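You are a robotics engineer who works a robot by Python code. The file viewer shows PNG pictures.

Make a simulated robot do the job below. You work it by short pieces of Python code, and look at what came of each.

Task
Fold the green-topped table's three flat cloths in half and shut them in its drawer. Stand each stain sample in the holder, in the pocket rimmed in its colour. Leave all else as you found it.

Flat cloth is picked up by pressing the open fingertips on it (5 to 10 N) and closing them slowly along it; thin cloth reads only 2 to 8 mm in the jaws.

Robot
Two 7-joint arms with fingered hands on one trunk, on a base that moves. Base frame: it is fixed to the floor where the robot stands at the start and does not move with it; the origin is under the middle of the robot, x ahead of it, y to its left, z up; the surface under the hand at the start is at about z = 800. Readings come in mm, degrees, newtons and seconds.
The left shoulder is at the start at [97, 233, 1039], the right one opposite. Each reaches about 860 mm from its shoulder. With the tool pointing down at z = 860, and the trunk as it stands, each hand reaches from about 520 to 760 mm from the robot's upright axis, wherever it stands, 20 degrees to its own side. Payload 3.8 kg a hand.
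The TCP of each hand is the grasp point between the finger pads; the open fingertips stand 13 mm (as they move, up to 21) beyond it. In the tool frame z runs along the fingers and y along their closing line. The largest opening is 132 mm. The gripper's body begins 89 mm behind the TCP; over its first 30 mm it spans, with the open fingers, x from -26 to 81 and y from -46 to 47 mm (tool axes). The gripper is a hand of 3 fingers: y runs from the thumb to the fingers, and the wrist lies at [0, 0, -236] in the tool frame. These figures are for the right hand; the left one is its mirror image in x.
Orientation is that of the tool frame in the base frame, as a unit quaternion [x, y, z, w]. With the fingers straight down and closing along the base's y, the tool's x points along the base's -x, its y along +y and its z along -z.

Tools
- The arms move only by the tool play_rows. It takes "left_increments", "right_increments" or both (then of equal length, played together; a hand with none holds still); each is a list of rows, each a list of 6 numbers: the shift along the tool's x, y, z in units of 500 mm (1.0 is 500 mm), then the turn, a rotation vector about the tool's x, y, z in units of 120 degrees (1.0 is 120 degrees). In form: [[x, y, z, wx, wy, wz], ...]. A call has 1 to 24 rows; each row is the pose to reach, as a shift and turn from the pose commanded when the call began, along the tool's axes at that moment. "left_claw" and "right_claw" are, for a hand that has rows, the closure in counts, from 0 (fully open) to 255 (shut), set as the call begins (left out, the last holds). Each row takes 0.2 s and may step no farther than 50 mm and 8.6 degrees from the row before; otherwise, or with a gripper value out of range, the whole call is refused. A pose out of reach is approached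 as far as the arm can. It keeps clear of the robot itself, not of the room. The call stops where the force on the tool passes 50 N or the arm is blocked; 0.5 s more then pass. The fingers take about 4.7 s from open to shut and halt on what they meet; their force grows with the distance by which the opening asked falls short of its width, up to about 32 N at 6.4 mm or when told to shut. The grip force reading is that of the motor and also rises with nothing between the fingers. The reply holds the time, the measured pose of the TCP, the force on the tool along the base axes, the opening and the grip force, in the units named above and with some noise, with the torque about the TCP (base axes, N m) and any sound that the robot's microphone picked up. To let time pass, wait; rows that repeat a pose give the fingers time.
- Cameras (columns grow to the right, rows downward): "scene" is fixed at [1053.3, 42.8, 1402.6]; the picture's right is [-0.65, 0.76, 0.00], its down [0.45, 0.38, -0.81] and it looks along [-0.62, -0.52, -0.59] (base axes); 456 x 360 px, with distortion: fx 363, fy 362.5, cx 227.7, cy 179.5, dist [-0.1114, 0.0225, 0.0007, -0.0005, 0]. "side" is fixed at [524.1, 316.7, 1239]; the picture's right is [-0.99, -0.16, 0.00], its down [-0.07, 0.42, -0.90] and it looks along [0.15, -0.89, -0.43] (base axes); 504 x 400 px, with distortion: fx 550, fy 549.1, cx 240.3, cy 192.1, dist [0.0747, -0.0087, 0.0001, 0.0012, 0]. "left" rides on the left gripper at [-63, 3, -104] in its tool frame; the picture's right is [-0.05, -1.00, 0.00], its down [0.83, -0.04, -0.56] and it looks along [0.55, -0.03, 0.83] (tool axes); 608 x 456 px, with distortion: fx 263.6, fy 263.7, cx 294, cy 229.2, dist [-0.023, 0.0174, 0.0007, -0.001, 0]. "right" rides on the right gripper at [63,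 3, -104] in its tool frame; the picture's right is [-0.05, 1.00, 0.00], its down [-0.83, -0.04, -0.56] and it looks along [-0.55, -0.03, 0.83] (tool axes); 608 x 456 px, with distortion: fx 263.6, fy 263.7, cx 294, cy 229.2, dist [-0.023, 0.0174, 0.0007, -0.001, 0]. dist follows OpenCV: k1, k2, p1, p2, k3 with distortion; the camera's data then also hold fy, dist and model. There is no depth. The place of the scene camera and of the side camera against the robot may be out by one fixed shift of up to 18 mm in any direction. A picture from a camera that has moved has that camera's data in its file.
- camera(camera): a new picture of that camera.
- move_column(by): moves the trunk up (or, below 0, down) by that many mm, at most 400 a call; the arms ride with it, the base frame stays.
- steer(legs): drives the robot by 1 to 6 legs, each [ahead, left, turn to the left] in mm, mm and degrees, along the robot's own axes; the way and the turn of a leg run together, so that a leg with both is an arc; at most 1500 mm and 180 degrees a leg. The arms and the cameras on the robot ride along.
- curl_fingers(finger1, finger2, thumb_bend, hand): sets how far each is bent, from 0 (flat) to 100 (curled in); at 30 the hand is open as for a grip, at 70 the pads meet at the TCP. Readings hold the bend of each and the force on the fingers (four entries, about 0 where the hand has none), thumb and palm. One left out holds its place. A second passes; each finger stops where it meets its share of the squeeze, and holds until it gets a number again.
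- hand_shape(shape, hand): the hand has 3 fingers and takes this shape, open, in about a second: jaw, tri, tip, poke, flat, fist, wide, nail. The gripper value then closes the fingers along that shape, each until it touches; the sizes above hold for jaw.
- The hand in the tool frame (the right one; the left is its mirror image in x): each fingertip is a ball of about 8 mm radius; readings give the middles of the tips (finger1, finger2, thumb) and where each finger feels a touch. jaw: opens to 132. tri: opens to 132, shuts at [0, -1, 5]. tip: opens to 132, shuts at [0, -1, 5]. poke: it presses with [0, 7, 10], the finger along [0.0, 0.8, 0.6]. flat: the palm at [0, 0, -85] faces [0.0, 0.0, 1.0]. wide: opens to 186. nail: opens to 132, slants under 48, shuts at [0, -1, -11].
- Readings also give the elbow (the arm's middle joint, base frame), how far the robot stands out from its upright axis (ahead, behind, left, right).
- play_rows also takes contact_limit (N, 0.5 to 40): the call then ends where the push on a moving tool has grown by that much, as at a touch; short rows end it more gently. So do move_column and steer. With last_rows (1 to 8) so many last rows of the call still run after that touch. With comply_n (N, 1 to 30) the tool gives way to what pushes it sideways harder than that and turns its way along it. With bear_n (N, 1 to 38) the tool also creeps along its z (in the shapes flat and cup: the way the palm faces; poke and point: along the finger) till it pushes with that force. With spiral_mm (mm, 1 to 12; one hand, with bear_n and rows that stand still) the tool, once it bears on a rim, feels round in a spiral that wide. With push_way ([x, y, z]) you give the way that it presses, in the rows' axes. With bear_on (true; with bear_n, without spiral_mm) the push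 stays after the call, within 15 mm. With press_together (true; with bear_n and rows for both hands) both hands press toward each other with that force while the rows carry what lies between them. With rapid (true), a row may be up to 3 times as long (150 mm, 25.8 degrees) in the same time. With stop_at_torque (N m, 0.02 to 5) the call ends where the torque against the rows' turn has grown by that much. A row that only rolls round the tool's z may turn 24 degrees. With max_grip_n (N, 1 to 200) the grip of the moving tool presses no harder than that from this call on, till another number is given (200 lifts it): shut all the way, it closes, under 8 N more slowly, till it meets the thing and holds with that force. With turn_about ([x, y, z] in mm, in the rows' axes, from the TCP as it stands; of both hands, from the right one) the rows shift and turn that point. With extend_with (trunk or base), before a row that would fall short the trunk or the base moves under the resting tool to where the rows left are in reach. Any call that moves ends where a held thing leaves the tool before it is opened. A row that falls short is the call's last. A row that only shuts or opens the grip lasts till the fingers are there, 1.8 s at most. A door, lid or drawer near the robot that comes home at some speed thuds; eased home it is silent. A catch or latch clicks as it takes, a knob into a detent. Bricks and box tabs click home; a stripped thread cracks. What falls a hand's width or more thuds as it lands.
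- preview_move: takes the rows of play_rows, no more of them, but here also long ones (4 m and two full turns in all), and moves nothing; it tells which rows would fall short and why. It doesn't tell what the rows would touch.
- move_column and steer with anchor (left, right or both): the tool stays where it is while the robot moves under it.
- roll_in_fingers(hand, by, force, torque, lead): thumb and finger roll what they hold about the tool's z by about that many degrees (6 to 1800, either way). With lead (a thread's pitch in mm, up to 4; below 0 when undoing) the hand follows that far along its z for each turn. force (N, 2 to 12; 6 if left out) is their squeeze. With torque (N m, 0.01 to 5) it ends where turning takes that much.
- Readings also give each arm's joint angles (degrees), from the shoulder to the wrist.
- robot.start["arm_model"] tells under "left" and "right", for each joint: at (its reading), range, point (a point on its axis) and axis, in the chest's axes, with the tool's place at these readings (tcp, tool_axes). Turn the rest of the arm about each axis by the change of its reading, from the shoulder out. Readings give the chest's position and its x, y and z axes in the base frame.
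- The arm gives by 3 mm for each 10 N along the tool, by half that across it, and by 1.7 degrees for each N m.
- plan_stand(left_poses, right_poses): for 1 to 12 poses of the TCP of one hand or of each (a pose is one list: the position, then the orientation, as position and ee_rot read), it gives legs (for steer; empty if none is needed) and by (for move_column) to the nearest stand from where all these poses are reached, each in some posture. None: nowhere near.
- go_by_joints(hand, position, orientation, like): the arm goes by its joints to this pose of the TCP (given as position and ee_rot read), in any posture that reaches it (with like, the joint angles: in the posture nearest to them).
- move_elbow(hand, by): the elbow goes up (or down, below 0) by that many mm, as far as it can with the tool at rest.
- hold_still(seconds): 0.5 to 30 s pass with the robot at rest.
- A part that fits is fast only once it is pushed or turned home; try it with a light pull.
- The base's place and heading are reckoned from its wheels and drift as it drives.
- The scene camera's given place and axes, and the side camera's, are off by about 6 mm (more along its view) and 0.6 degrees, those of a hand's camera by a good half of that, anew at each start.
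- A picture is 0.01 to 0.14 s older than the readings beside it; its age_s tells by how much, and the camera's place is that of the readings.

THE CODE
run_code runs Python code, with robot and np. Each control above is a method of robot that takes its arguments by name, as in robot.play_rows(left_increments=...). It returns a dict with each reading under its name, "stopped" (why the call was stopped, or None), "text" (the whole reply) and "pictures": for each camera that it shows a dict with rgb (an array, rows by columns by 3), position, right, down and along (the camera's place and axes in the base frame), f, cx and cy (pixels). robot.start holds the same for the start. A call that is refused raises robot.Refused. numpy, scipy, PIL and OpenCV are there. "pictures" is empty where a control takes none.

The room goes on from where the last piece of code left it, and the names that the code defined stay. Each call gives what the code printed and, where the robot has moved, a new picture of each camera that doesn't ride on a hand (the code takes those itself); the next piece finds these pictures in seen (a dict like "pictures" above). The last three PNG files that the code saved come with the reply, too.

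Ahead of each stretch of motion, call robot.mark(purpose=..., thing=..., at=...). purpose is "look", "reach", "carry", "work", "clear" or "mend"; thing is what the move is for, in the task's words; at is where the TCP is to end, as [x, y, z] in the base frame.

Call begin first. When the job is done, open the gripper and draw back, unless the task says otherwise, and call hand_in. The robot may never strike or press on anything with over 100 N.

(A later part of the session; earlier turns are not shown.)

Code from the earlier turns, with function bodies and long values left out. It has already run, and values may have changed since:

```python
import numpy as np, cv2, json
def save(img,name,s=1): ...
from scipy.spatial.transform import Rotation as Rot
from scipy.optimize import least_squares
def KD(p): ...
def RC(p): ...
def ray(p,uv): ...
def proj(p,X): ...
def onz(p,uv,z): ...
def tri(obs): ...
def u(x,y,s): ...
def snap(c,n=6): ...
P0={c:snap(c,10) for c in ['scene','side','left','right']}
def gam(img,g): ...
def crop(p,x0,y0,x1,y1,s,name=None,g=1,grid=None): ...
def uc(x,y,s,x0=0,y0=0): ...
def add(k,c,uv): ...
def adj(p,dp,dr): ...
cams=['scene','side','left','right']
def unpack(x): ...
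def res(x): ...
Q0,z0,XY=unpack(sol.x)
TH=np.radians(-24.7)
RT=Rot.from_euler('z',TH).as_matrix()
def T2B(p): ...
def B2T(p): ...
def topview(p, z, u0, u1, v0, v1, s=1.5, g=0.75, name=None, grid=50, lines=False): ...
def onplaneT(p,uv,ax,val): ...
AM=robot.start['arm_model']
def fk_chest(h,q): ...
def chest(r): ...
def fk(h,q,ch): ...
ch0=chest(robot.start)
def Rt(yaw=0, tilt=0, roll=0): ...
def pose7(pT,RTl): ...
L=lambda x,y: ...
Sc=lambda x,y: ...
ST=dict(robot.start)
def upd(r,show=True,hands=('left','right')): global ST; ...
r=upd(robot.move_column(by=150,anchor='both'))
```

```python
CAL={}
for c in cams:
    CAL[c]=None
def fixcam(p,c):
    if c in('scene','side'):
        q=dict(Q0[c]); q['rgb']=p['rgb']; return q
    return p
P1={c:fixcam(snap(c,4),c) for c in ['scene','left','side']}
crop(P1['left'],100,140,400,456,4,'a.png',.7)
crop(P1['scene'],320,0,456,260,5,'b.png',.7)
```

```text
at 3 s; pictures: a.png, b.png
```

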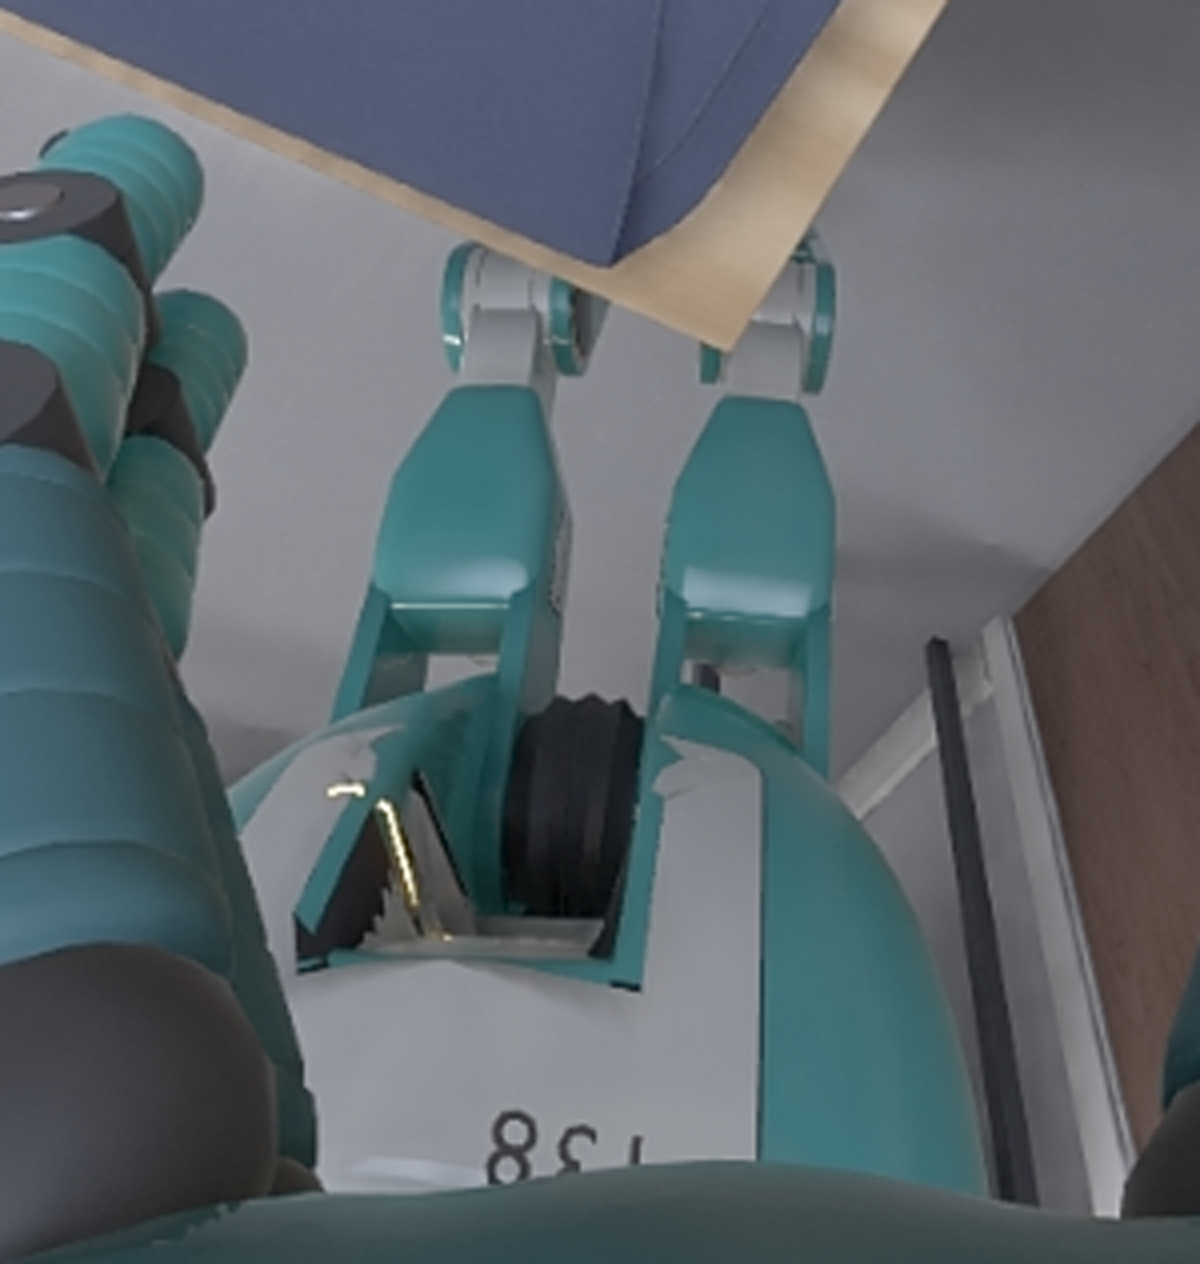

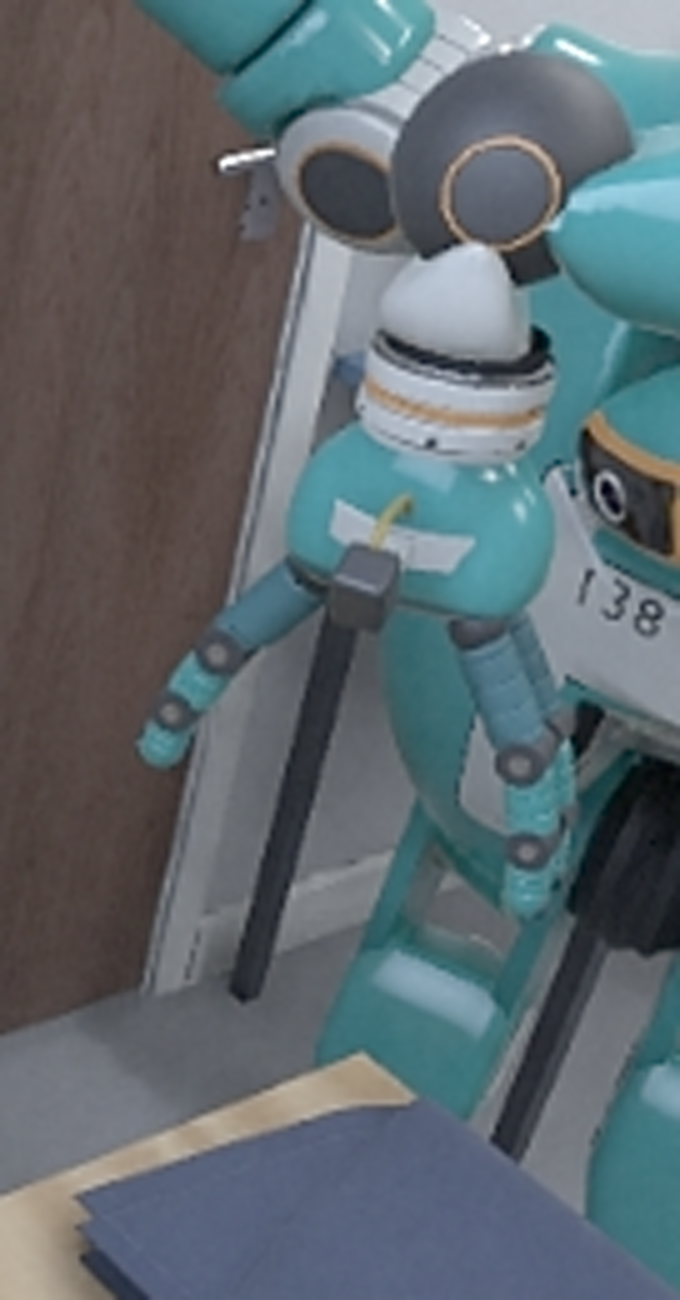

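```python
for nm,a,b in [('8',(510,1148),(648,620)),('thigh top outer',(825,600),(365,950)),('thigh top inner',(678,595),(500,1012)),('notch',(640,988),(570,682)),('plate low',(760,775),(462,815))]:
    X,e=tri([(P1['left'],L(*a)),(P1['scene'],Sc(*b))]); print(nm,X,e)
ch1=chest(ST)
RNG=np.array(AM['left']['range'])
def ik(h,p,R,ch,q0,pref=None,w=0.0,it=60):
    """damped IK with elbow preference (base-frame direction)"""
    def f(q):
        pp,RR,pts,ax=fk(h,q,ch)
        e=list(pp-p)+list(Rot.from_matrix(RR@R.T).as_rotvec()*300)
        if pref is not None: e+=list(w*(pts[3]-pref))
        else: e+=list(0.01*(q-np.array(q0)))
        return np.array(e)
    s=least_squares(f,np.clip(q0,RNG[:,0]+2.01,RNG[:,1]-2.01),bounds=(RNG[:,0]+2,RNG[:,1]-2),max_nfev=it)
    return s.x,np.linalg.norm(s.fun[:6])
def chest_at(uT,vT,hd,ch=None,ref=(2.8,-2.5,0)):
    c,C=ch if ch is not None else ch1
    Rz=Rot.from_euler('z',np.degrees(TH)+hd,degrees=True).as_matrix()
    return T2B([uT,vT,0])+Rz@c, Rz@C
def Rt(yaw=0,pitch=0,roll=0):
    # table axes; tool down, y along +u turned by yaw; pitch: fingers swing toward +u; roll: fingers swing toward +v
    R=np.array([[0,1,0],[1,0,0],[0,0,-1.]])
    return Rot.from_euler('x',roll,degrees=True).as_matrix()@Rot.from_euler('y',-pitch,degrees=True).as_matrix()@Rot.from_euler('z',yaw,degrees=True).as_matrix()@R
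def trial(h,stand,pT,R,q0,dirT):
    ch=chest_at(*stand)
    sh=fk(h,[0]*7,ch)[2][1]
    q,e=ik(h,T2B(pT),RT@R,ch,q0,pref=sh+RT@np.array(dirT)*400,w=0.01)
    pts=fk(h,q,ch)[2]
    print(h,stand,pT,'err %.1f'%e,'q',q,'elbow',B2T(pts[3]),'sh',B2T(pts[1]))
    return q
qR=[50,20,0,50,0,-95,0]; qL=[70,30,-60,70,-110,90,0]
for stand,vl,vr in [((-390,-200,0),-50,-218),((-390,-390,0),-305,-473),((-380,-440,-10),-558,-712)]:
    for p,pit in [((157,815),0),((120,935),20),((-30,860),20),((-160,715),10)]:
        if p[0]<0: a,b=(-190,-358) if vl>-100 else (-420,-588)
        else: a,b=vl,vr
        trial('left',stand,[p[0],a,p[1]],Rt(180,pit),qL,[0,1,-.5])
        trial('right',stand,[p[0],b,p[1]],Rt(0,pit),qR,[0,.2,-1])
```

```text
8 [ 158.   -29.5 1017.8] [4.4, 4.4]
thigh top outer [  44.5 -130.5  709.2] [1.6, 1.6]
thigh top inner [ 14.8 -44.7 682.4] [2.0, 2.0]
notch [138.4 -57.  966.9] [3.4, 3.4]
plate low [ 71.7 -95.8 840.3] [0.1, 0.1]
left (-390, -200, 0) [157, -50, 815] err 0.1 q [  63.9   30.1  -45.1   68.7 -122.2   94.6   40.5] elbow [ -85.9  124.5 1043.2] sh [-364.    39.5 1185.4]
right (-390, -200, 0) [157, -218, 815] err 0.1 q [  64.   -14.    11.8   52.8  -11.3 -103.6   17.7] elbow [-123.4 -313.6 1009.2] sh [-364.  -439.6 1185.4]
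left (-390, -200, 0) [120, -50, 935] err 0.0 q [  60.3   42.   -39.5  107.5 -128.5  101.8   58.9] elbow [-107.9  190.9 1058. ] sh [-364.8   39.8 1184.4]
right (-390, -200, 0) [120, -218, 935] err 0.1 q [  62.1   13.8  -34.    95.4   30.5 -113.    55.5] elbow [ -91.6 -443.7 1010.5] sh [-364.4 -439.7 1184.9]
left (-390, -200, 0) [-30, -190, 860] err 0.1 q [  54.6   21.4  -57.7  120.8 -145.4  113.    84.5] elbow [-119.9   90.6  978.9] sh [-366.1   40.3 1183. ]
right (-390, -200, 0) [-30, -358, 860] err 0.1 q [  32.7   36.5  -35.1  135.3   32.5 -113.    62.2] elbow [-216.4 -601.6  944.2] sh [-372.4 -442.  1178.7]
left (-390, -200, 0) [-160, -190, 715] err 0.0 q [  31.4   18.4  -69.4  118.2 -162.   104.9   83.3] elbow [-235.2  101.8  891.7] sh [-372.8   42.  1178.5]
right (-390, -200, 0) [-160, -358, 715] err 0.0 q [ -15.7   -5.   -19.6  131.4  -12.9 -100.2    7.5] elbow [-486.9 -403.6  872.6] sh [-389.1 -442.7 1178.8]
left (-390, -390, 0) [157, -305, 815] err 0.1 q [  67.7   22.   -46.9   63.2 -124.1   94.2   44.1] elbow [ -73.9 -114.9 1045.8] sh [-363.3 -150.9 1186.5]
right (-390, -390, 0) [157, -473, 815] err 0.1 q [  58.7  -10.3   13.4   62.4  -11.7 -108.2   10.3] elbow [-129.1 -531.1  985.7] sh [-365.1 -630.  1184. ]
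left (-390, -390, 0) [120, -305, 935] err 0.1 q [  65.1   33.   -43.6  103.1 -131.6  103.9   63.6] elbow [ -84.   -51.7 1056.3] sh [-363.8 -150.6 1185.8]
right (-390, -390, 0) [120, -473, 935] err 0.1 q [  57.9   22.7  -31.2  102.5   35.2 -113.    53.1] elbow [-101.5 -689.3 1005.7] sh [-365.3 -630.1 1183.8]
left (-390, -390, 0) [-30, -420, 860] err 0.1 q [  57.5   15.1  -59.4  114.7 -146.4  113.    86. ] elbow [-112.6 -138.2  981.8] sh [-365.4 -149.9 1183.7]
right (-390, -390, 0) [-30, -588, 860] err 0.1 q [  25.2   36.7  -24.9  136.8   31.8 -113.    52.3] elbow [-253.7 -803.   930.8] sh [-374.9 -632.4 1177.8]
left (-390, -390, 0) [-160, -420, 715] err 0.1 q [  34.    11.8  -70.9  112.1 -162.   105.4   85.2] elbow [-225.4 -127.3  891. ] sh [-371.9 -148.2 1178.9]
right (-390, -390, 0) [-160, -588, 715] err 0.0 q [-17.4  -9.7  -9.4 133.1 -11.1 -99.1  -4.1] elbow [-491.4 -572.3  877.6] sh [-389.6 -632.7 1179. ]
left (-380, -440, -10) [157, -558, 815] err 0.1 q [  75.4    4.   -43.2   42.6 -131.7   91.3   53.4] elbow [ -38.3 -331.7 1064. ] sh [-311.1 -210.1 1188.8]
right (-380, -440, -10) [157, -712, 815] err 0.1 q [  60.5   -2.2   20.6   58.4  -11.4 -106.3   -9.1] elbow [-134.1 -671.1  995.5] sh [-396.8 -680.6 1184.5]
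left (-380, -440, -10) [120, -558, 935] err 0.1 q [  71.4   11.4  -43.8   85.6 -144.   109.5   73.2] elbow [ -28.5 -286.7 1050.9] sh [-311.7 -209.6 1187.6]
right (-380, -440, -10) [120, -712, 935] err 0.1 q [  49.7   23.8  -11.8  101.    31.2 -113.    22.3] elbow [-181.2 -805.7  977.8] sh [-399.5 -681.1 1181.8]
left (-380, -440, -10) [-30, -420, 860] err 0.1 q [  54.2   33.4  -59.9  131.1 -140.3  113.    98.4] elbow [ -56.9 -137.4 1000.2] sh [-314.8 -207.4 1182.9]
right (-380, -440, -10) [-30, -588, 860] err 0.1 q [  39.1   27.3  -41.2  128.9   30.2 -113.    56.8] elbow [-236.7 -817.6  937.4] sh [-402.6 -681.3 1179.7]
left (-380, -440, -10) [-160, -420, 715] err 0.1 q [  29.3   26.   -70.8  125.3 -162.   105.4   94.5] elbow [-178.  -125.8  899. ] sh [-321.7 -204.5 1178.3]
right (-380, -440, -10) [-160, -588, 715] err 0.0 q [ -10.3   -3.9  -27.1  127.   -13.  -101.8    7.3] elbow [-484.9 -632.4  864.5] sh [-419.5 -679.6 1178.1]
at 3 s; pictures: none, as the robot has not moved
```

```python
from scipy.spatial.transform import Slerp
def jac(h,q,ch):
    p,R,pts,ax=fk(h,q,ch)
    return p,R,np.r_[np.cross(ax,p-pts).T/1000,ax.T],pts
def track(h,q,targets,chs,Wt=None,k=0.0):
    q=np.array(q,float); out=[]
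    Wi=np.eye(7) if Wt is None else np.diag(1/np.array(Wt,float))
    for (p,R),ch in zip(targets,chs):
        for it in range(4):
            pp,RR,J,pts=jac(h,q,ch)
            e=np.r_[(p-pp)/1000,Rot.from_matrix(R@RR.T).as_rotvec()]
            Jp=Wi@J.T@np.linalg.inv(J@Wi@J.T+1e-6*np.eye(6))
            dq=Jp@e
            if k and it==0:
                mid=RNG.mean(1); half=(RNG[:,1]-RNG[:,0])/2
                g=-((q-mid)/half)**3
                dq+=k*(np.eye(7)-Jp@J)@g
            q=q+np.degrees(dq)
        out.append(q.copy())
    return np.array(out)
n=30
sl=Slerp([0,1],Rot.from_matrix([ch0[1],ch1[1]]))
chs=[(ch0[0]+(ch1[0]-ch0[0])*s,sl(s).as_matrix()) for s in np.linspace(0,1,n)]
for h in('left','right'):
    p,R,_,_=fk(h,robot.start[h+'_joint angles'],ch0)
    print(h,'actual',ST[h+'_joint angles'])
    for k in (0,0.01,0.03,0.1):
        print(k,track(h,robot.start[h+'_joint angles'],[(p,R)]*n,chs,k=k)[-1])
print(robot.preview_move(right_increments=[[-0.6,0,0.0,0,0,0]])['text'])
print(robot.preview_move(right_increments=[[0,0.4,0.0,0,0,0]],left_increments=[[0,0,0.0,0,0,0]])['text'])
```

```text
left actual [103.5, 20.1, -69.2, 77.7, -84.8, 95.1, -10.9]
0 [103.6  20.1 -68.9  77.9 -84.9  95.4 -10.8]
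0.01 [105.5  20.8 -71.8  77.9 -82.4  93.1 -11. ]
0.03 [108.5  21.8 -76.4  78.  -78.4  89.6 -11.6]
0.1 [113.8  22.7 -84.3  78.  -71.5  83.6 -13.2]
right actual [-24.1, 132.4, 18.2, 110.6, 122.7, -60.7, -66.6]
0 [-24.6 131.2  19.9 110.7 121.2 -61.9 -65.6]
0.01 [-24.8 131.   20.3 110.7 121.  -62.1 -65.5]
0.03 [-25.2 130.6  20.9 110.7 120.6 -62.4 -65.3]
0.1 [-26.3 129.7  22.6 110.6 119.7 -63.3 -64.7]
right hand would fall short: row 1 (row 1: joint 1, 2 at its end (1 is at the shoulder); short by 158.0 mm and 0.0 degrees; the last pose is in reach with the trunk moved by -100.0 mm; with extend_with the robot looks for a place from which the rows are in reach)
right fingertips at the last pose, as now bent (base frame): [[651.0, -323.0, 992.0], [675.0, -323.0, 991.0], [663.0, -472.0, 992.0]]
every row is in reach
left fingertips at the last pose, as now bent (base frame): [[443.0, -12.0, 1020.0], [419.0, -12.0, 1020.0], [430.0, -161.0, 1021.0]]
right fingertips at the last pose, as now bent (base frame): [[351.0, -123.0, 993.0], [375.0, -123.0, 993.0], [363.0, -272.0, 994.0]]
at 3 s; pictures: scene, side
```

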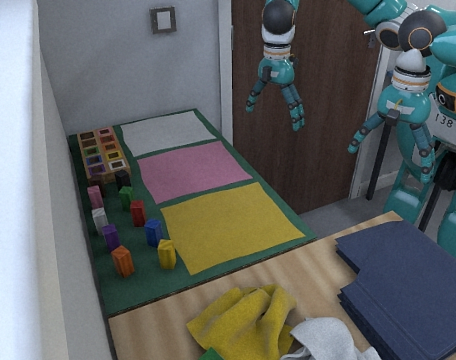

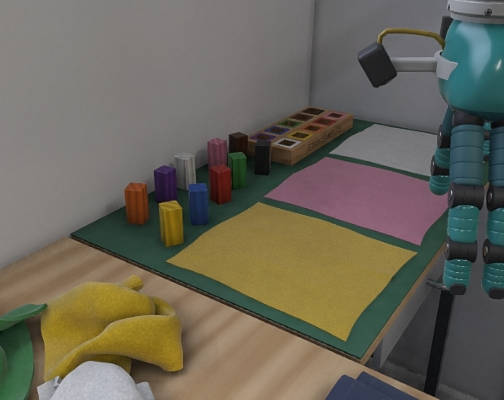

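```python
from scipy.interpolate import CubicSpline, PchipInterpolator
def cur(h,r=None):
    r=r or ST
    return np.array(r[h+'_position']),Rot.from_quat(r[h+'_ee_rot']).as_matrix()
def curT(h,r=None):
    p,R=cur(h,r); return B2T(p),RT.T@R
def ang(A,B): return np.degrees(Rot.from_matrix(A.T@B).magnitude())
def dense(wps,rad=30,N=400):
    """wps: list of (pT,R); polyline with rounded corners; returns arrays"""
    P=np.array([w[0] for w in wps],float); Rs=Rot.from_matrix([w[1] for w in wps])
    seg=[max(np.linalg.norm(P[i+1]-P[i]),ang(wps[i][1],wps[i+1][1])*5.5,1e-3) for i in range(len(P)-1)]
    s=np.r_[0,np.cumsum(seg)]
    return s,P,Rs
def sample(wps,fr,rad=30,s=None):
    s0,P,Rs=dense(wps)
    if s is None: s=s0
    sl=Slerp(s,Rs); out=[]
    for f in fr:
        x=f*s[-1]; w=min(rad,x,s[-1]-x)
        xs=np.clip(x+np.linspace(-w,w,11),0,s[-1])
        p=np.array([np.interp(xs,s,P[:,k]).mean() for k in range(3)])
        out.append((p,sl(xs).mean().as_matrix()))
    return out
def profile(Ltot,step,acc=None,e0=True,e1=True):
    acc=acc or step/2.0
    for n in range(1,200):
        i=np.arange(n); v=np.full(n,float(step))
        if e0: v=np.minimum(v,acc*(i+.8))
        if e1: v=np.minimum(v,acc*(n-i-.4))
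        if v.sum()>=Ltot: return np.cumsum(v)/v.sum()
def plan(W_,step=42,rad=30,start=None,**kw):
    """W_: dict hand -> waypoints (table axes), same count for both hands if they are to be in step"""
    full={h:[(start or {}).get(h) or curT(h)]+[(np.array(p,float),R) for p,R in w] for h,w in W_.items()}
    ss={h:dense(w)[0] for h,w in full.items()}
    if len({len(s) for s in ss.values()})==1:
        s=np.r_[0,np.cumsum(np.max([np.diff(x) for x in ss.values()],0))]; ss={h:s for h in ss}
    fr=profile(max(s[-1] for s in ss.values()),step,**kw)
    return {h:sample(w,fr,rad,ss[h]) for h,w in full.items()}
def rows(h,poses,base=None):
    p0,R0=base or curT(h)
    return [list(map(float,np.r_[R0.T@(p-p0)/500,Rot.from_matrix(R0.T@R).as_rotvec(degrees=True)/120])) for p,R in poses]
def simarm(h,poses,q=None,ch=None,start=None):
    q=np.array(q if q is not None else ST[h+'_joint angles'],float); ch=ch or chest(ST)
    p_,R_,_,_=fk(h,q,ch); prev=(B2T(p_),RT.T@R_); Q=[];E=[]
    for p,R in poses:
        sl=Slerp([0,1],Rot.from_matrix([prev[1],R]))
        for s in (.25,.5,.75,1,1):
            pb=T2B(prev[0]+(p-prev[0])*s); Rb=RT@sl(s).as_matrix()
            pp,RR,J,pts=jac(h,q,ch)
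            e=np.r_[(pb-pp)/1000,Rot.from_matrix(Rb@RR.T).as_rotvec()]
            free=np.ones(7,bool); fix=np.zeros(7)
            for _ in range(4):
                Jf=J*free; dq=Jf.T@np.linalg.solve(Jf@Jf.T+2e-5*np.eye(6),e-J@fix)+fix
                qn=q+np.degrees(dq); bad=free&((qn<RNG[:,0]+.5)|(qn>RNG[:,1]-.5))
                if not bad.any(): break
                fix[bad]=np.radians(np.clip(qn,RNG[:,0]+.5,RNG[:,1]-.5)-q)[bad]; free&=~bad
            q=np.clip(qn,RNG[:,0],RNG[:,1])
        pp,RR,_,_=fk(h,q,ch); E.append(np.linalg.norm(pp-pb)+3*ang(RR,Rb)); Q.append(q.copy()); prev=(p,R)
    return np.array(Q),np.array(E)
def spheres(h,q,ch,half=30):
    p,R,pts,_=fk(h,q,ch); sg=1 if h=='right' else -1; S=[]
    for t in np.linspace(0,1,5): S.append((pts[1]+(pts[3]-pts[1])*t,62+8*(t==1),'upper'))
    for t in np.linspace(.25,1,5): S.append((pts[3]+(pts[5]-pts[3])*t,58-20*t,'fore'))
    for l,r in [((0,0,-190),38),((0,18,-125),30),((0,-18,-125),30),((0,20,-105),28),((0,-20,-105),28)]: S.append((p+R@np.array(l),r,'hand'))
    S.append((p+R@np.array([63*sg,3,-108]),22,'cam'))
    for y,z in ((half+20,-45),(half,3)):
        for x in(-12,12): S.append((p+R@np.array([x,y,z]),12,'fing'))
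        S.append((p+R@np.array([0,-y,z]),12,'fing'))
    return [(B2T(c),r,n) for c,r,n in S]
WALLU,WALLV=483,-788
def report(h,Qs,E=None,ch=None,every=None):
    ch=ch or chest(ST); best={'right':(1e9,),'back':(1e9,)}
    for i,q in enumerate(Qs):
        for c,r,n in spheres(h,q,ch):
            d=c[1]-r-WALLV
            if d<best['right'][0]: best['right']=(round(d),n,i)
            d=WALLU-c[0]-r
            if d<best['back'][0]: best['back']=(round(d),n,i)
    mg=np.minimum(Qs-RNG[:,0],RNG[:,1]-Qs)
    print(h,'n',len(Qs),'walls',best,'min joint margin',mg.min(0).round(),'err %.1f'%(E.max() if E is not None else 0),'max dq %.0f'%(np.abs(np.diff(Qs,axis=0)).max() if len(Qs)>1 else 0),'end q',Qs[-1].round(),'elbow',B2T(fk(h,Qs[-1],ch)[2][3]).round())
    if every:
        for i in range(0,len(Qs),every):
            p,R,pts,_=fk(h,Qs[i],ch); print('    ',i,B2T(p).round(),Qs[i].round(),'elb',B2T(pts[3]).round())
HB=np.array([-22,-388,717.])
Rh=Rt(0,62)
pre=HB-Rh[:,2]*110+[0,0,15]
for dirT in ([0,-.2,-1],[0,-1,-.5]):
    sh=fk('right',[0]*7,ch1)[2][1]
    q,e=ik('right',T2B(pre),RT@Rh,ch1,[10,20,-20,100,0,-50,0],pref=sh+RT@np.array(dirT)*400,w=.01); print(pre,q,e)
    q0=np.array(ST['right_joint angles'])
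    report('right',np.array([q0+(q-q0)*s for s in np.linspace(0,1,11)]),every=1)
    pl=plan({'right':[(HB,Rh),(HB+[-300,0,0],Rh)]},start={'right':(pre,Rh)},rad=1)
    report('right',*simarm('right',pl['right'],q),every=3)
pl=plan({'right':[([-110,-340,880],Rt(40,35)),(pre,Rh),(HB,Rh),(HB+[-300,0,0],Rh)]})
report('right',*simarm('right',pl['right']),every=3)
```

```text
[-119.1 -388.   783.6] [-39.3  -4.5  29.  127.1  44.9 -27.1 -26.1] 0.106998189255098
right n 11 walls {'right': (153, 'upper', 4), 'back': (456, 'fore', 0)} min joint margin [ 27.  15. 118.  17.  41.  54. 105.] err 0.0 max dq 14 end q [-39.  -4.  29. 127.  45. -27. -26.] elbow [-615. -318.  939.]
     0 [ -13. -241.  997.] [-24. 132.  18. 111. 123. -61. -67.] elb [-206. -423. 1367.]
     1 [  -8. -257.  967.] [-26. 119.  19. 112. 115. -57. -63.] elb [-221. -479. 1316.]
     2 [  -6. -270.  938.] [-27. 105.  20. 114. 107. -54. -58.] elb [-247. -522. 1258.]
     3 [  -6. -281.  911.] [-29.  91.  21. 116.  99. -51. -54.] elb [-285. -552. 1198.]
     4 [  -9. -293.  887.] [-30.  78.  23. 117.  92. -47. -50.] elb [-332. -565. 1138.]
     5 [ -15. -305.  866.] [-32.  64.  24. 119.  84. -44. -46.] elb [-385. -560. 1081.]
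     6 [ -25. -320.  847.] [-33.  50.  25. 121.  76. -41. -42.] elb [-440. -539. 1032.]
     7 [ -39. -336.  830.] [-35.  37.  26. 122.  68. -37. -38.] elb [-494. -502.  991.]
     8 [ -59. -354.  813.] [-36.  23.  27. 124.  60. -34. -34.] elb [-544. -451.  962.]
     9 [ -86. -372.  798.] [-38.   9.  28. 125.  53. -30. -30.] elb [-585. -388.  944.]
     10 [-119. -388.  784.] [-39.  -4.  29. 127.  45. -27. -26.] elb [-615. -318.  939.]
right n 12 walls {'right': (262, 'upper', 11), 'back': (491, 'fing', 3)} min joint margin [  1.  19. 116.  19. 104.  79. 140.] err 0.0 max dq 10 end q [-65.  26. -14. 110.  60.  36. -29.] elbow [-652. -456. 1093.]
     0 [-106. -388.  775.] [-36.  -4.  30. 125.  44. -27. -26.] elb [-602. -318.  928.]
     3 [ -37. -388.  717.] [-23.   1.  30. 108.  41. -24. -27.] elb [-531. -325.  889.]
     6 [-157. -388.  717.] [-46.   3.  16. 115.  54.  -7. -32.] elb [-629. -359.  967.]
     9 [-278. -388.  717.] [-63.  17.  -4. 113.  53.  22. -25.] elb [-666. -420. 1065.]
[-119.1 -388.   783.6] [-45.4  65.4 -17.9 126.8 -56.2 -52.1 121.1] 0.014983446816228612
right n 11 walls {'right': (146, 'upper', 9), 'back': (436, 'fing', 3)} min joint margin [ 21.  15. 129.  17.  41.  54.  51.] err 0.0 max dq 19 end q [-45.  65. -18. 127. -56. -52. 121.] elbow [-436. -568. 1107.]
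     0 [ -13. -241.  997.] [-24. 132.  18. 111. 123. -61. -67.] elb [-206. -423. 1367.]
     1 [   4. -311.  956.] [-26. 126.  15. 112. 105. -60. -48.] elb [-210. -453. 1340.]
     2 [  13. -372.  920.] [-28. 119.  11. 114.  87. -59. -29.] elb [-219. -480. 1311.]
     3 [  15. -421.  887.] [-31. 112.   7. 115.  69. -58. -10.] elb [-233. -505. 1282.]
     4 [   9. -458.  857.] [-33. 106.   4. 117.  51. -57.   8.] elb [-251. -526. 1253.]
     5 [  -2. -479.  831.] [-35.  99.   0. 119.  33. -56.  27.] elb [-274. -544. 1224.]
     6 [ -17. -486.  809.] [-37.  92.  -3. 120.  15. -56.  46.] elb [-301. -558. 1197.]
     7 [ -38. -479.  792.] [-39.  85.  -7. 122.  -3. -55.  65.] elb [-332. -567. 1171.]
     8 [ -62. -459.  781.] [-41.  79. -11. 124. -20. -54.  84.] elb [-365. -572. 1147.]
     9 [ -89. -428.  778.] [-43.  72. -14. 125. -38. -53. 102.] elb [-400. -572. 1126.]
     10 [-119. -388.  784.] [-45.  65. -18. 127. -56. -52. 121.] elb [-436. -568. 1107.]
right n 12 walls {'right': (152, 'upper', 0), 'back': (491, 'fing', 3)} min joint margin [ 11.  71. 110.  20.  68.  54.  31.] err 0.0 max dq 7 end q [-55.  48. -37. 111. -96. -61. 141.] elbow [-550. -532. 1089.]
     0 [-106. -388.  775.] [-42.  65. -19. 124. -55. -51. 121.] elb [-429. -566. 1097.]
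     3 [ -37. -388.  717.] [-26.  60. -23. 108. -52. -43. 120.] elb [-393. -543. 1037.]
     6 [-157. -388.  717.] [-41.  55. -26. 115. -70. -50. 127.] elb [-470. -547. 1059.]
     9 [-278. -388.  717.] [-52.  50. -34. 114. -90. -58. 137.] elb [-532. -538. 1083.]
right n 29 walls {'right': (144, 'upper', 16), 'back': (463, 'hand', 0)} min joint margin [ 0.  0. 94.  0. 44. 47.  0.] err 273.7 max dq 75 end q [-52.  51. -42. 111. -94. -65. 140.] elbow [-531. -539. 1086.]
     0 [ -17. -245.  993.] [-22. 130.  16. 113. 120. -59. -63.] elb [-212. -434. 1363.]
     3 [ -43. -271.  961.] [ 11. 125. -22. 129. 103. -46. -35.] elb [-253. -477. 1355.]
     6 [ -69. -298.  929.] [ 15. 132. -42. 142.  65. -26.  15.] elb [-274. -467. 1381.]
     9 [-253. -314.  853.] [-66. 146. -33. 144. -82. -62. 172.] elb [-138. -380. 1295.]
     12 [-109. -360.  849.] [-61. 146. -17. 144. -30. -68. 147.] elb [-138. -371. 1304.]
     15 [-116. -373.  813.] [-46.  86. -19. 136. -41. -58. 114.] elb [-351. -572. 1180.]
     18 [ -84. -388.  760.] [-35.  68. -24. 120. -53. -52. 123.] elb [-398. -563. 1089.]
     21 [ -70. -388.  717.] [-29.  62. -27. 111. -56. -49. 124.] elb [-398. -549. 1050.]
     24 [-194. -388.  717.] [-43.  57. -32. 116. -74. -56. 131.] elb [-469. -552. 1069.]
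     27 [-310. -388.  717.] [-52.  52. -41. 112. -92. -64. 139.] elb [-526. -541. 1085.]
at 3 s; pictures: none, as the robot has not moved
```

```python
def findq(h,pT,R,dirT,q0,ch=None):
    ch=ch or chest(ST); sh=fk(h,[0]*7,ch)[2][1]
    return ik(h,T2B(pT),RT@R,ch,q0,pref=sh+RT@np.array(dirT,float)*400,w=.01)
def jpath(h,q,n=11): 
    q0=np.array(ST[h+'_joint angles']); return np.array([q0+(q-q0)*s for s in np.linspace(0,1,n)])
def lowest(h,Qs,half=75,ch=None):
    ch=ch or chest(ST); m=1e9
    for q in Qs:
        for c,r,n in spheres(h,q,ch,half):
            du=max(0,-c[0]); dz=max(0,c[2]-805); m=min(m,np.hypot(du,dz)-r)
    return m
for via,Rv in [([-100,-388,860],Rt(0,45)),([-90,-388,880],Rt(0,40))]:
  for dirT in ([0,-1,-.5],[0,-1,-1.2]):
    q,e=findq('right',via,Rv,dirT,[-45,65,-18,127,-56,-52,121]); print(via,q,e)
    J=jpath('right',q); report('right',J); print('table clearance',lowest('right',J))
    pl=plan({'right':[(HB-Rh[:,2]*80,Rh),(HB,Rh)]},start={'right':(np.array(via,float),Rv)})
    Qs,E=simarm('right',pl['right'],q); report('right',Qs,E); print('table clearance',lowest('right',Qs,50))
    pl=plan({'right':[(HB+[-280,0,0],Rh)]},start={'right':(HB,Rh)})
    report('right',*simarm('right',pl['right'],Qs[-1]))
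```

```text
[-100, -388, 860] [-59.5  65.3  19.8 142.    4.1 -45.1  78.7] 0.3598720405808275
right n 11 walls {'right': (140, 'upper', 9), 'back': (456, 'fore', 0)} min joint margin [  7.  15. 127.   2.  41.  54.  93.] err 0.0 max dq 15 end q [-59.  65.  20. 142.   4. -45.  79.] elbow [-458. -574. 1163.]
table clearance 36.651288214476764
right n 7 walls {'right': (148, 'upper', 0), 'back': (476, 'fing', 6)} min joint margin [ 10.  56. 132.   4. 128.  71.  93.] err 0.0 max dq 13 end q [-30.  34.   2. 107. -34. -22.  79.] elbow [-483. -479.  960.]
table clearance -12.0
right n 9 walls {'right': (243, 'upper', 0), 'back': (491, 'fing', 0)} min joint margin [  5.   8. 126.  29. 109.  88.  93.] err 0.0 max dq 9 end q [-61. -15.  21. 112. -52.  27.  64.] elbow [-697. -262. 1026.]
[-100, -388, 860] [-56.6  59.4  20.7 142.    9.1 -45.6  69.4] 1.163084823886255
right n 11 walls {'right': (142, 'upper', 8), 'back': (456, 'fore', 0)} min joint margin [  9.  15. 126.   2.  41.  54. 103.] err 0.0 max dq 14 end q [-57.  59.  21. 142.   9. -46.  69.] elbow [-479. -568. 1137.]
table clearance 41.16091545113661
right n 7 walls {'right': (157, 'upper', 0), 'back': (476, 'fing', 6)} min joint margin [ 12.  51. 130.   4. 136.  71. 103.] err 0.0 max dq 12 end q [-29.  30.   6. 107. -27. -20.  67.] elbow [-494. -463.  949.]
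table clearance -12.0
right n 9 walls {'right': (259, 'upper', 0), 'back': (491, 'fing', 0)} min joint margin [  3.  13. 131.  29. 122.  92. 105.] err 0.0 max dq 8 end q [-63. -10.  16. 112. -41.  23.  55.] elbow [-700. -286. 1035.]
[-90, -388, 880] [-64.   72.3  30.2 142.   19.3 -46.1  76.4] 2.1098071840115047
right n 11 walls {'right': (140, 'upper', 10), 'back': (456, 'fore', 0)} min joint margin [  2.  15. 117.   2.  41.  54.  96.] err 0.0 max dq 14 end q [-64.  72.  30. 142.  19. -46.  76.] elbow [-428. -578. 1198.]
table clearance 53.21049680424265
right n 7 walls {'right': (141, 'upper', 0), 'back': (476, 'fing', 6)} min joint margin [  7.  55. 124.   3. 129.  69.  95.] err 0.0 max dq 16 end q [-30.  34.   3. 107. -34. -22.  77.] elbow [-484. -477.  959.]
table clearance -12.0
right n 9 walls {'right': (245, 'upper', 0), 'back': (491, 'fing', 0)} min joint margin [  5.   9. 127.  29. 110.  89.  95.] err 0.0 max dq 9 end q [-61. -14.  20. 112. -51.  26.  63.] elbow [-697. -265. 1027.]
[-90, -388, 880] [-64.   72.3  30.2 142.   19.3 -46.1  76.4] 2.1102846805938453
right n 11 walls {'right': (140, 'upper', 10), 'back': (456, 'fore', 0)} min joint margin [  2.  15. 117.   2.  41.  54.  96.] err 0.0 max dq 14 end q [-64.  72.  30. 142.  19. -46.  76.] elbow [-428. -578. 1198.]
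table clearance 53.22262521071828
right n 7 walls {'right': (141, 'upper', 0), 'back': (476, 'fing', 6)} min joint margin [  7.  55. 124.   3. 129.  69.  95.] err 0.0 max dq 16 end q [-30.  34.   3. 107. -34. -22.  77.] elbow [-484. -477.  959.]
table clearance -12.0
right n 9 walls {'right': (245, 'upper', 0), 'back': (491, 'fing', 0)} min joint margin [  5.   9. 127.  29. 110.  89.  95.] err 0.0 max dq 9 end q [-61. -14.  20. 112. -51.  26.  63.] elbow [-697. -265. 1027.]
at 3 s; pictures: none, as the robot has not moved
```

```python
def B2R(p,r=None):
    x,y,hd=(r or ST)['robot x, y, heading']
    return Rot.from_euler('z',-hd,degrees=True).as_matrix()@(np.array(p)-[x,y,0])
rs=[]
for via in ([-140,-388,830],[-170,-388,800],[-200,-388,790],[-150,-420,850],[-190,-400,820]):
  for pit in (45,62):
    for dirT in ([0,-1,-.5],[.6,-1,0]):
        Rv=Rt(0,pit)
        q,e=findq('right',via,Rv,dirT,[-45,65,-18,127,-56,-52,121])
        if e>1: print(via,pit,dirT,'no');continue
        J=jpath('right',q,15); cl=lowest('right',J)
        pl=plan({'right':[(HB-Rh[:,2]*70,Rh),(HB,Rh),(HB+[-280,0,0],Rh)]},start={'right':(np.array(via,float),Rv)},rad=10)
        Qs,E=simarm('right',pl['right'],q); mg=np.minimum(Qs-RNG[:,0],RNG[:,1]-Qs).min()
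        print(via,pit,dirT,q.round(),'clear %.0f'%cl,'margin %.0f'%mg,'end',Qs[-1].round(),'elbow rob',B2R(fk('right',Qs[-1],ch1)[2][3]).round())
```

```text
[-140, -388, 830] 45 [0, -1, -0.5] [-64. 104.  -7. 142. -33. -62. 139.] clear 18 margin 5 end [-50.  53. -42. 113. -90. -66. 139.] elbow rob [-222. -461. 1083.]
[-140, -388, 830] 45 [0.6, -1, 0] [-59. 107. -13. 142. -34. -63. 141.] clear 23 margin 5 end [-49.  54. -43. 113. -89. -67. 139.] elbow rob [-217. -465. 1082.]
[-140, -388, 830] 62 [0, -1, -0.5] [-57.  68. -10. 136. -56. -54. 120.] clear -3 margin 11 end [-55.  47. -34. 112. -94. -58. 139.] elbow rob [-249. -434. 1087.]
[-140, -388, 830] 62 [0.6, -1, 0] [-10.  96. -73. 138. -55. -84. 142.] clear 36 margin 9 end [-20.  66. -83. 113. -75. -94. 142.] elbow rob [-102. -518. 1046.]
[-170, -388, 800] 45 [0, -1, -0.5] [-61.  64.  -0. 139. -27. -44.  98.] clear 3 margin 4 end [ -62.   32.  -18.  112. -109.  -40.  144.] elbow rob [-295. -358. 1088.]
[-170, -388, 800] 45 [0.6, -1, 0] [ 12. 102. -96. 142. -44. -72. 144.] clear 30 margin 5 end [  -6.   65. -101.  113.  -69. -104.  146.] elbow rob [ -52. -521. 1025.]
[-170, -388, 800] 62 [0, -1, -0.5] [-50.  72. -27. 132. -64. -63. 128.] clear -10 margin 14 end [-49.  54. -43. 113. -89. -66. 139.] elbow rob [-219. -463. 1082.]
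[-170, -388, 800] 62 [0.6, -1, 0] [   8.   89. -100.  133.  -59.  -93.  145.] clear 22 margin 9 end [  -4.   65. -104.  113.  -68. -106.  147.] elbow rob [ -45. -520. 1022.]
[-200, -388, 790] 45 [0, -1, -0.5] [-62.  71. -10. 139. -40. -49. 112.] clear 2 margin 7 end [-57.  44. -30. 112. -97. -53. 140.] elbow rob [-262. -417. 1089.]
[-200, -388, 790] 45 [0.6, -1, 0] [  10.   98. -100.  141.  -49.  -77.  144.] clear 29 margin 5 end [  -5.   65. -103.  113.  -68. -105.  146.] elbow rob [ -48. -521. 1023.]
[-200, -388, 790] 62 [0, -1, -0.5] [-44.  75. -40. 131. -68. -71. 133.] clear -6 margin 15 end [-44.  58. -51. 113. -86. -73. 139.] elbow rob [-194. -482. 1076.]
[-200, -388, 790] 62 [0.6, -1, 0] [   9.   84. -106.  132.  -62.  -99.  145.] clear 29 margin 7 end [  -1.   64. -108.  113.  -66. -108.  147.] elbow rob [ -35. -519. 1017.]
[-150, -420, 850] 45 [0, -1, -0.5] [-57. 124. -29. 142. -44. -72. 163.] clear 48 margin 4 end [-48.  55. -46. 113. -88. -69. 139.] elbow rob [-211. -470. 1080.]
[-150, -420, 850] 45 [0.6, -1, 0] [-58. 124. -28. 142. -44. -72. 164.] clear 48 margin 5 end [-48.  55. -45. 113. -88. -68. 139.] elbow rob [-212. -469. 1081.]
[-150, -420, 850] 62 [0, -1, -0.5] [-64.  86. -13. 136. -60. -66. 139.] clear 13 margin 8 end [-49.  54. -43. 113. -89. -67. 139.] elbow rob [-219. -464. 1082.]
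[-150, -420, 850] 62 [0.6, -1, 0] [  15.  102. -107.  138.  -60.  -88.  152.] clear 62 margin 6 end [  -0.   64. -109.  113.  -66. -109.  148.] elbow rob [ -30. -518. 1015.]
[-190, -400, 820] 45 [0, -1, -0.5] [-64.  96. -16. 142. -45. -63. 137.] clear 11 margin 4 end [-49.  54. -43. 113. -89. -67. 139.] elbow rob [-219. -464. 1082.]
[-190, -400, 820] 45 [0.6, -1, 0] [-64.  96. -16. 142. -45. -63. 137.] clear 11 margin 4 end [-49.  54. -43. 113. -89. -67. 139.] elbow rob [-219. -464. 1082.]
[-190, -400, 820] 62 [0, -1, -0.5] [-55.  77. -27. 134. -67. -67. 133.] clear -6 margin 11 end [-48.  55. -44. 113. -89. -68. 139.] elbow rob [-214. -467. 1081.]
[-190, -400, 820] 62 [0.6, -1, 0] [   8.   91. -105.  136.  -63.  -96.  147.] clear 36 margin 8 end [  -2.   65. -106.  113.  -67. -107.  147.] elbow rob [ -38. -520. 1019.]
at 3 s; pictures: none, as the robot has not moved
```

```python
def goj(h,pT,R,like):
    return upd(robot.go_by_joints(hand=h,position=list(map(float,T2B(pT))),orientation=list(map(float,Rot.from_matrix(RT@R).as_quat())),like=list(map(float,like))))
via=[-155,-405,840]
q,e=findq('right',via,Rh,[.45,-1,0],[0,97,-85,138,-57,-86,146]); J=jpath('right',q,15); print(q,e,lowest('right',J)); report('right',J)
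assert lowest('right',J)>40
robot.mark(purpose='reach',thing='drawer handle',at=list(T2B(HB)))
r=goj('right',via,Rh,q)
P2=snap('right',5)
crop(P2,0,0,608,456,2.5,'a.png',.6)
```

```text
[ -3.2  98.7 -85.8 138.3 -59.  -87.1 147.3] 0.0044186619331345964 45.61997084408881
right n 15 walls {'right': (174, 'upper', 14), 'back': (456, 'fore', 0)} min joint margin [42. 15. 61.  6. 41. 28. 25.] err 0.0 max dq 15 end q [ -3.  99. -86. 138. -59. -87. 147.] elbow [-267. -544. 1197.]
t 8.2 stopped: None | base [2.8, -2.5, 0.0] chest [-14.5, 0.1, 1181.1] pitch 7.9 out [520.0, 280.0, 300.0, 630.0] trunk [-478.0, 4.0]
  left T [ -81.6   69.6 1025.6] F [-0.  -0.1 -0.1] w 131.8 g 0.1 elb [-275.7  294.1 1233. ] q [103.4, 20.1, -69.3, 77.6, -84.8, 95.1, -11.0]
  right T [-155.8 -405.   839.7] F [-0.2  0.7  1.6] w 131.8 g 0.1 elb [-273.1 -546.8 1198.9] q [-7.9, 98.6, -80.4, 138.3, -58.5, -85.9, 146.7]
at 8 s; pictures: scene, side, a.png
```

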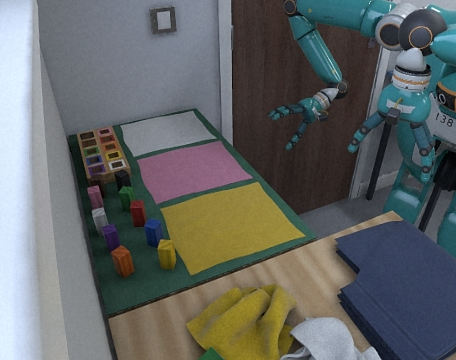

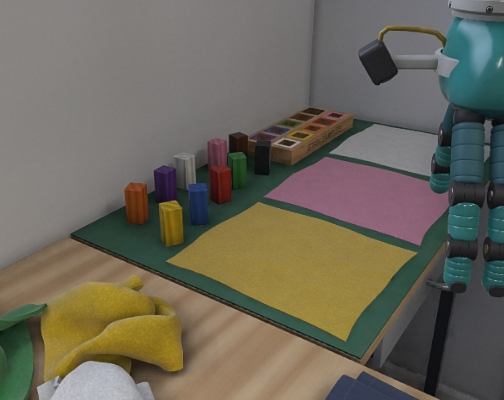

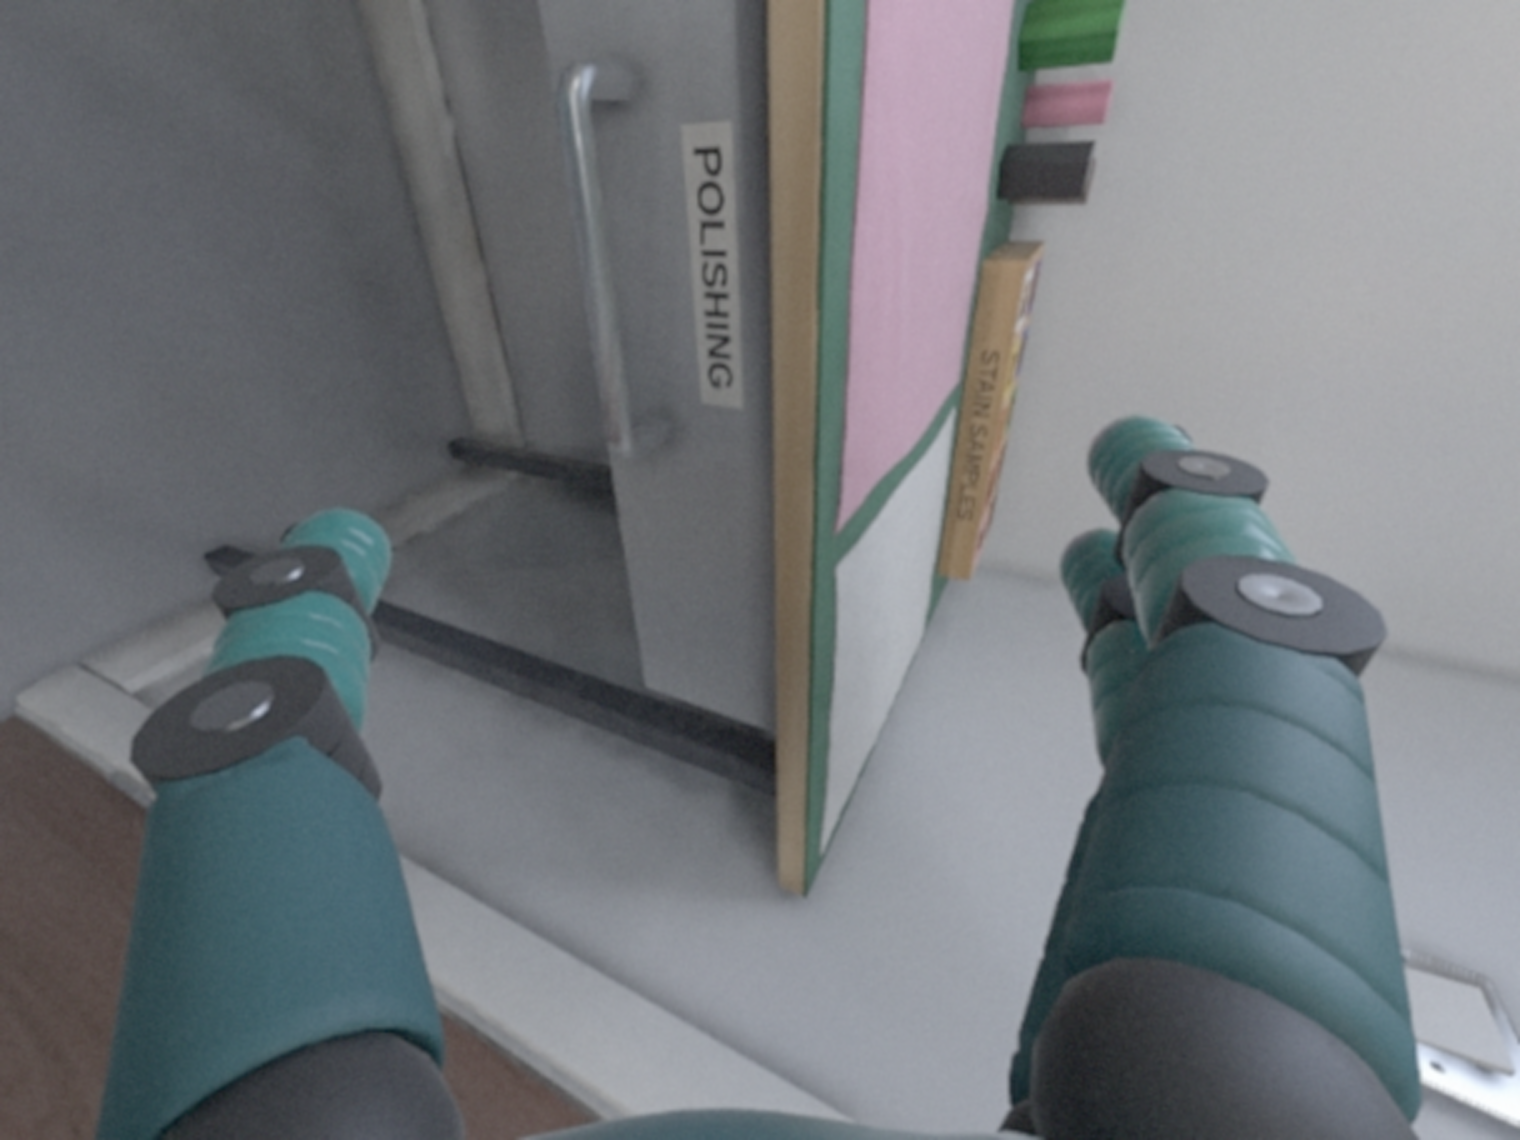

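```python
def line_plane(p,a,b):
    n=np.cross(ray(p,a),ray(p,b)); n=n@RT/np.linalg.norm(n); return n,n@B2T(p['position'])
def lineat(obs,v):
    A=[];b=[]
    for p,a,c in obs:
        n,d=line_plane(p,a,c); A.append([n[0],n[2]]); b.append(d-n[1]*v)
    return np.linalg.lstsq(np.array(A),np.array(b),rcond=None)[0]
a25=lambda x,y:uc(x,y,2.5)
for R0 in (P0['right'],Q0['right']):
    obs=[(P2,a25(580,150),a25(615,400)),(R0,a25(350,100),a25(560,191))]
    print('bar',[lineat(obs,v) for v in(-340,-388,-440)])
    obs=[(P2,a25(825,100),a25(808,800)),(R0,a25(100,88),a25(900,415))]
    print('top edge',[lineat(obs,v) for v in(-340,-388,-440)])
    print('p4',B2T(tri([(P2,a25(836,531)),(R0,a25(43,121))])[0]), 'root',B2T(tri([(P2,a25(628,84)),(R0,a25(578,266))])[0]))
for nm,uv in dict(rootL=(628,84),rootR=(662,432),lowR=(646,686),low=(541,0),top=(738,50)).items():
    print(nm,[onplaneT(P2,a25(*uv),0,x) for x in(5,12)])
print('edge',onplaneT(P2,a25(805,893),0,-3),onplaneT(P2,a25(779,888),0,-3))
```

```text
bar [array([-18.4, 703.1]), array([-18.2, 701.8]), array([-18. , 700.4])]
top edge [array([  1.4, 792.2]), array([  1.5, 791.6]), array([  1.7, 791. ])]
p4 [  20.6 -510.   794.5] root [  12.9 -324.1  706.1]
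bar [array([-18.6, 703.3]), array([-18.4, 701.9]), array([-18.2, 700.5])]
top edge [array([  0.6, 792.5]), array([  0.7, 791.9]), array([  0.8, 791.3])]
p4 [  19.6 -507.8  794.1] root [  13.1 -322.5  705.4]
rootL [array([   5. , -324.3,  711.6]), array([  12. , -323.8,  706.6])]
rootR [array([   5. , -463.1,  707.5]), array([  12. , -466.5,  702.4])]
lowR [array([   5. , -648.9,  668.4]), array([  12. , -657.5,  662.2])]
low [array([   5. , -296.5,  676.5]), array([  12. , -295.2,  670.5])]
top [array([   5. , -318.4,  758.8]), array([  12. , -317.7,  755.2])]
edge [  -3.  -795.4  788.7] [  -3.  -804.5  768. ]
at 8 s; pictures: none, as the robot has not moved
```

```python
def claw(w): return int(round(np.clip(255*(1-w/132.),0,255)))
TIPLOG=[]
def run(pl,claws={},show=True,check=True,**kw):
    hs=list(pl); n=len(pl[hs[0]])
    if check:
        for h in hs:
            Qs,E=simarm(h,pl[h]); report(h,Qs,E)
    nch=int(np.ceil(n/24)); idx=np.array_split(np.arange(n),nch)
    for k,ii in enumerate(idx):
        a={h+'_increments':rows(h,[pl[h][i] for i in ii]) for h in hs}
        for h,w in claws.items(): a[h+'_claw']=claw(w)
        r=robot.play_rows(**a,**kw); upd(r,show and (k==nch-1 or r['stopped'] is not None),hs)
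        for h in hs: TIPLOG.append((h,r[h+'_width'],r[h+'_shape'],r[h+'_fingertips']))
        if 'short' in r['text']: print([l for l in r['text'].split('\n') if 'short' in l])
        if r['stopped']: break
    return r
HB=np.array([-19,-392,704.])
pl=plan({'right':[(HB-Rh[:,2]*100+[0,0,12],Rh),(HB-Rh[:,2]*55,Rh)]},step=25)
Qs,E=simarm('right',pl['right']); print(lowest('right',Qs,60))
r=run(pl,{'right':48})
print(r['text']); print(r['pictures'].keys())
P3=snap('right',5)
crop(P3,0,0,608,456,2.5,'a.png',.6)
```

```text
24.74611705145486
right n 8 walls {'right': (171, 'upper', 1), 'back': (522, 'fing', 7)} min joint margin [ 59.  50.  67.   7. 106.  30.  26.] err 0.0 max dq 4 end q [  4.  82. -76. 114. -49. -72. 145.] elbow [-263. -533. 1104.]
t 10.2 stopped: None | base [2.8, -2.5, 0.0] chest [-14.1, 0.1, 1180.8] pitch 8.1 out [520.0, 280.0, 300.0, 620.0] trunk [-478.0, 4.0]
  right T [ -65.8 -391.7  730. ] F [-0.2  0.8  1.6] w 47.2 g 0.1 elb [-260.9 -532.3 1104.1] q [4.2, 82.2, -76.1, 114.2, -49.1, -71.8, 144.9]
time: 10.2
left_position: [430.6, -86.2, 1025.6]
left_ee_rot: [0.002, 1.0, 0.0, -0.004]
left_wrist_force: [0.0, 0.0, 0.0]
left_torque: [0.0, 0.01, 0.02]
left_width: 131.8
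left_grasp_force: 0.0
left_shape: jaw
left_bend: [30.0, 30.0, 30.0]
left_finger forces: [0.0, 0.0, 0.1, 0.0, 0.0, 0.1]
left_fingertips: [[-12.4, 74.1, 4.3], [12.1, 74.4, 4.9], [0.7, -74.9, 4.1]]
left_joint angles: [103.5, 20.1, -69.2, 77.7, -84.8, 95.1, -10.9]
left_elbow: [348.1, 199.0, 1233.0]
right_position: [252.2, -511.8, 730.0]
right_ee_rot: [0.721, 0.463, 0.279, 0.434]
right_wrist_force: [0.1, 0.8, 1.6]
right_torque: [0.06, 0.21, -0.11]
right_width: 47.2
right_grasp_force: 0.1
right_shape: jaw
right_bend: [56.0, 56.0, 55.0]
right_finger forces: [0.0, 0.0, 0.0, 0.1, 0.1, 0.0]
right_fingertips: [[12.3, 31.0, 5.4], [-11.2, 30.3, 5.4], [-0.5, -34.1, 4.6]]
right_joint angles: [4.2, 82.2, -76.1, 114.2, -49.1, -71.8, 144.9]
right_elbow: [16.2, -558.0, 1104.1]
right joints allow a turn about the tool's z of: [30.0, -340.0]
trunk travel left (down, up): [-478.0, 4.0]
robot x, y, heading: [2.8, -2.5, 0.0]
stands out: [520.0, 280.0, 300.0, 620.0]
chest position: [-14.1, 0.1, 1180.8]
chest axes: [[0.9901, 0.0, -0.1401], [0.0, 1.0, 0.0], [0.1401, 0.0, 0.9901]]
dict_keys([])
at 10 s; pictures: scene, side, a.png
```

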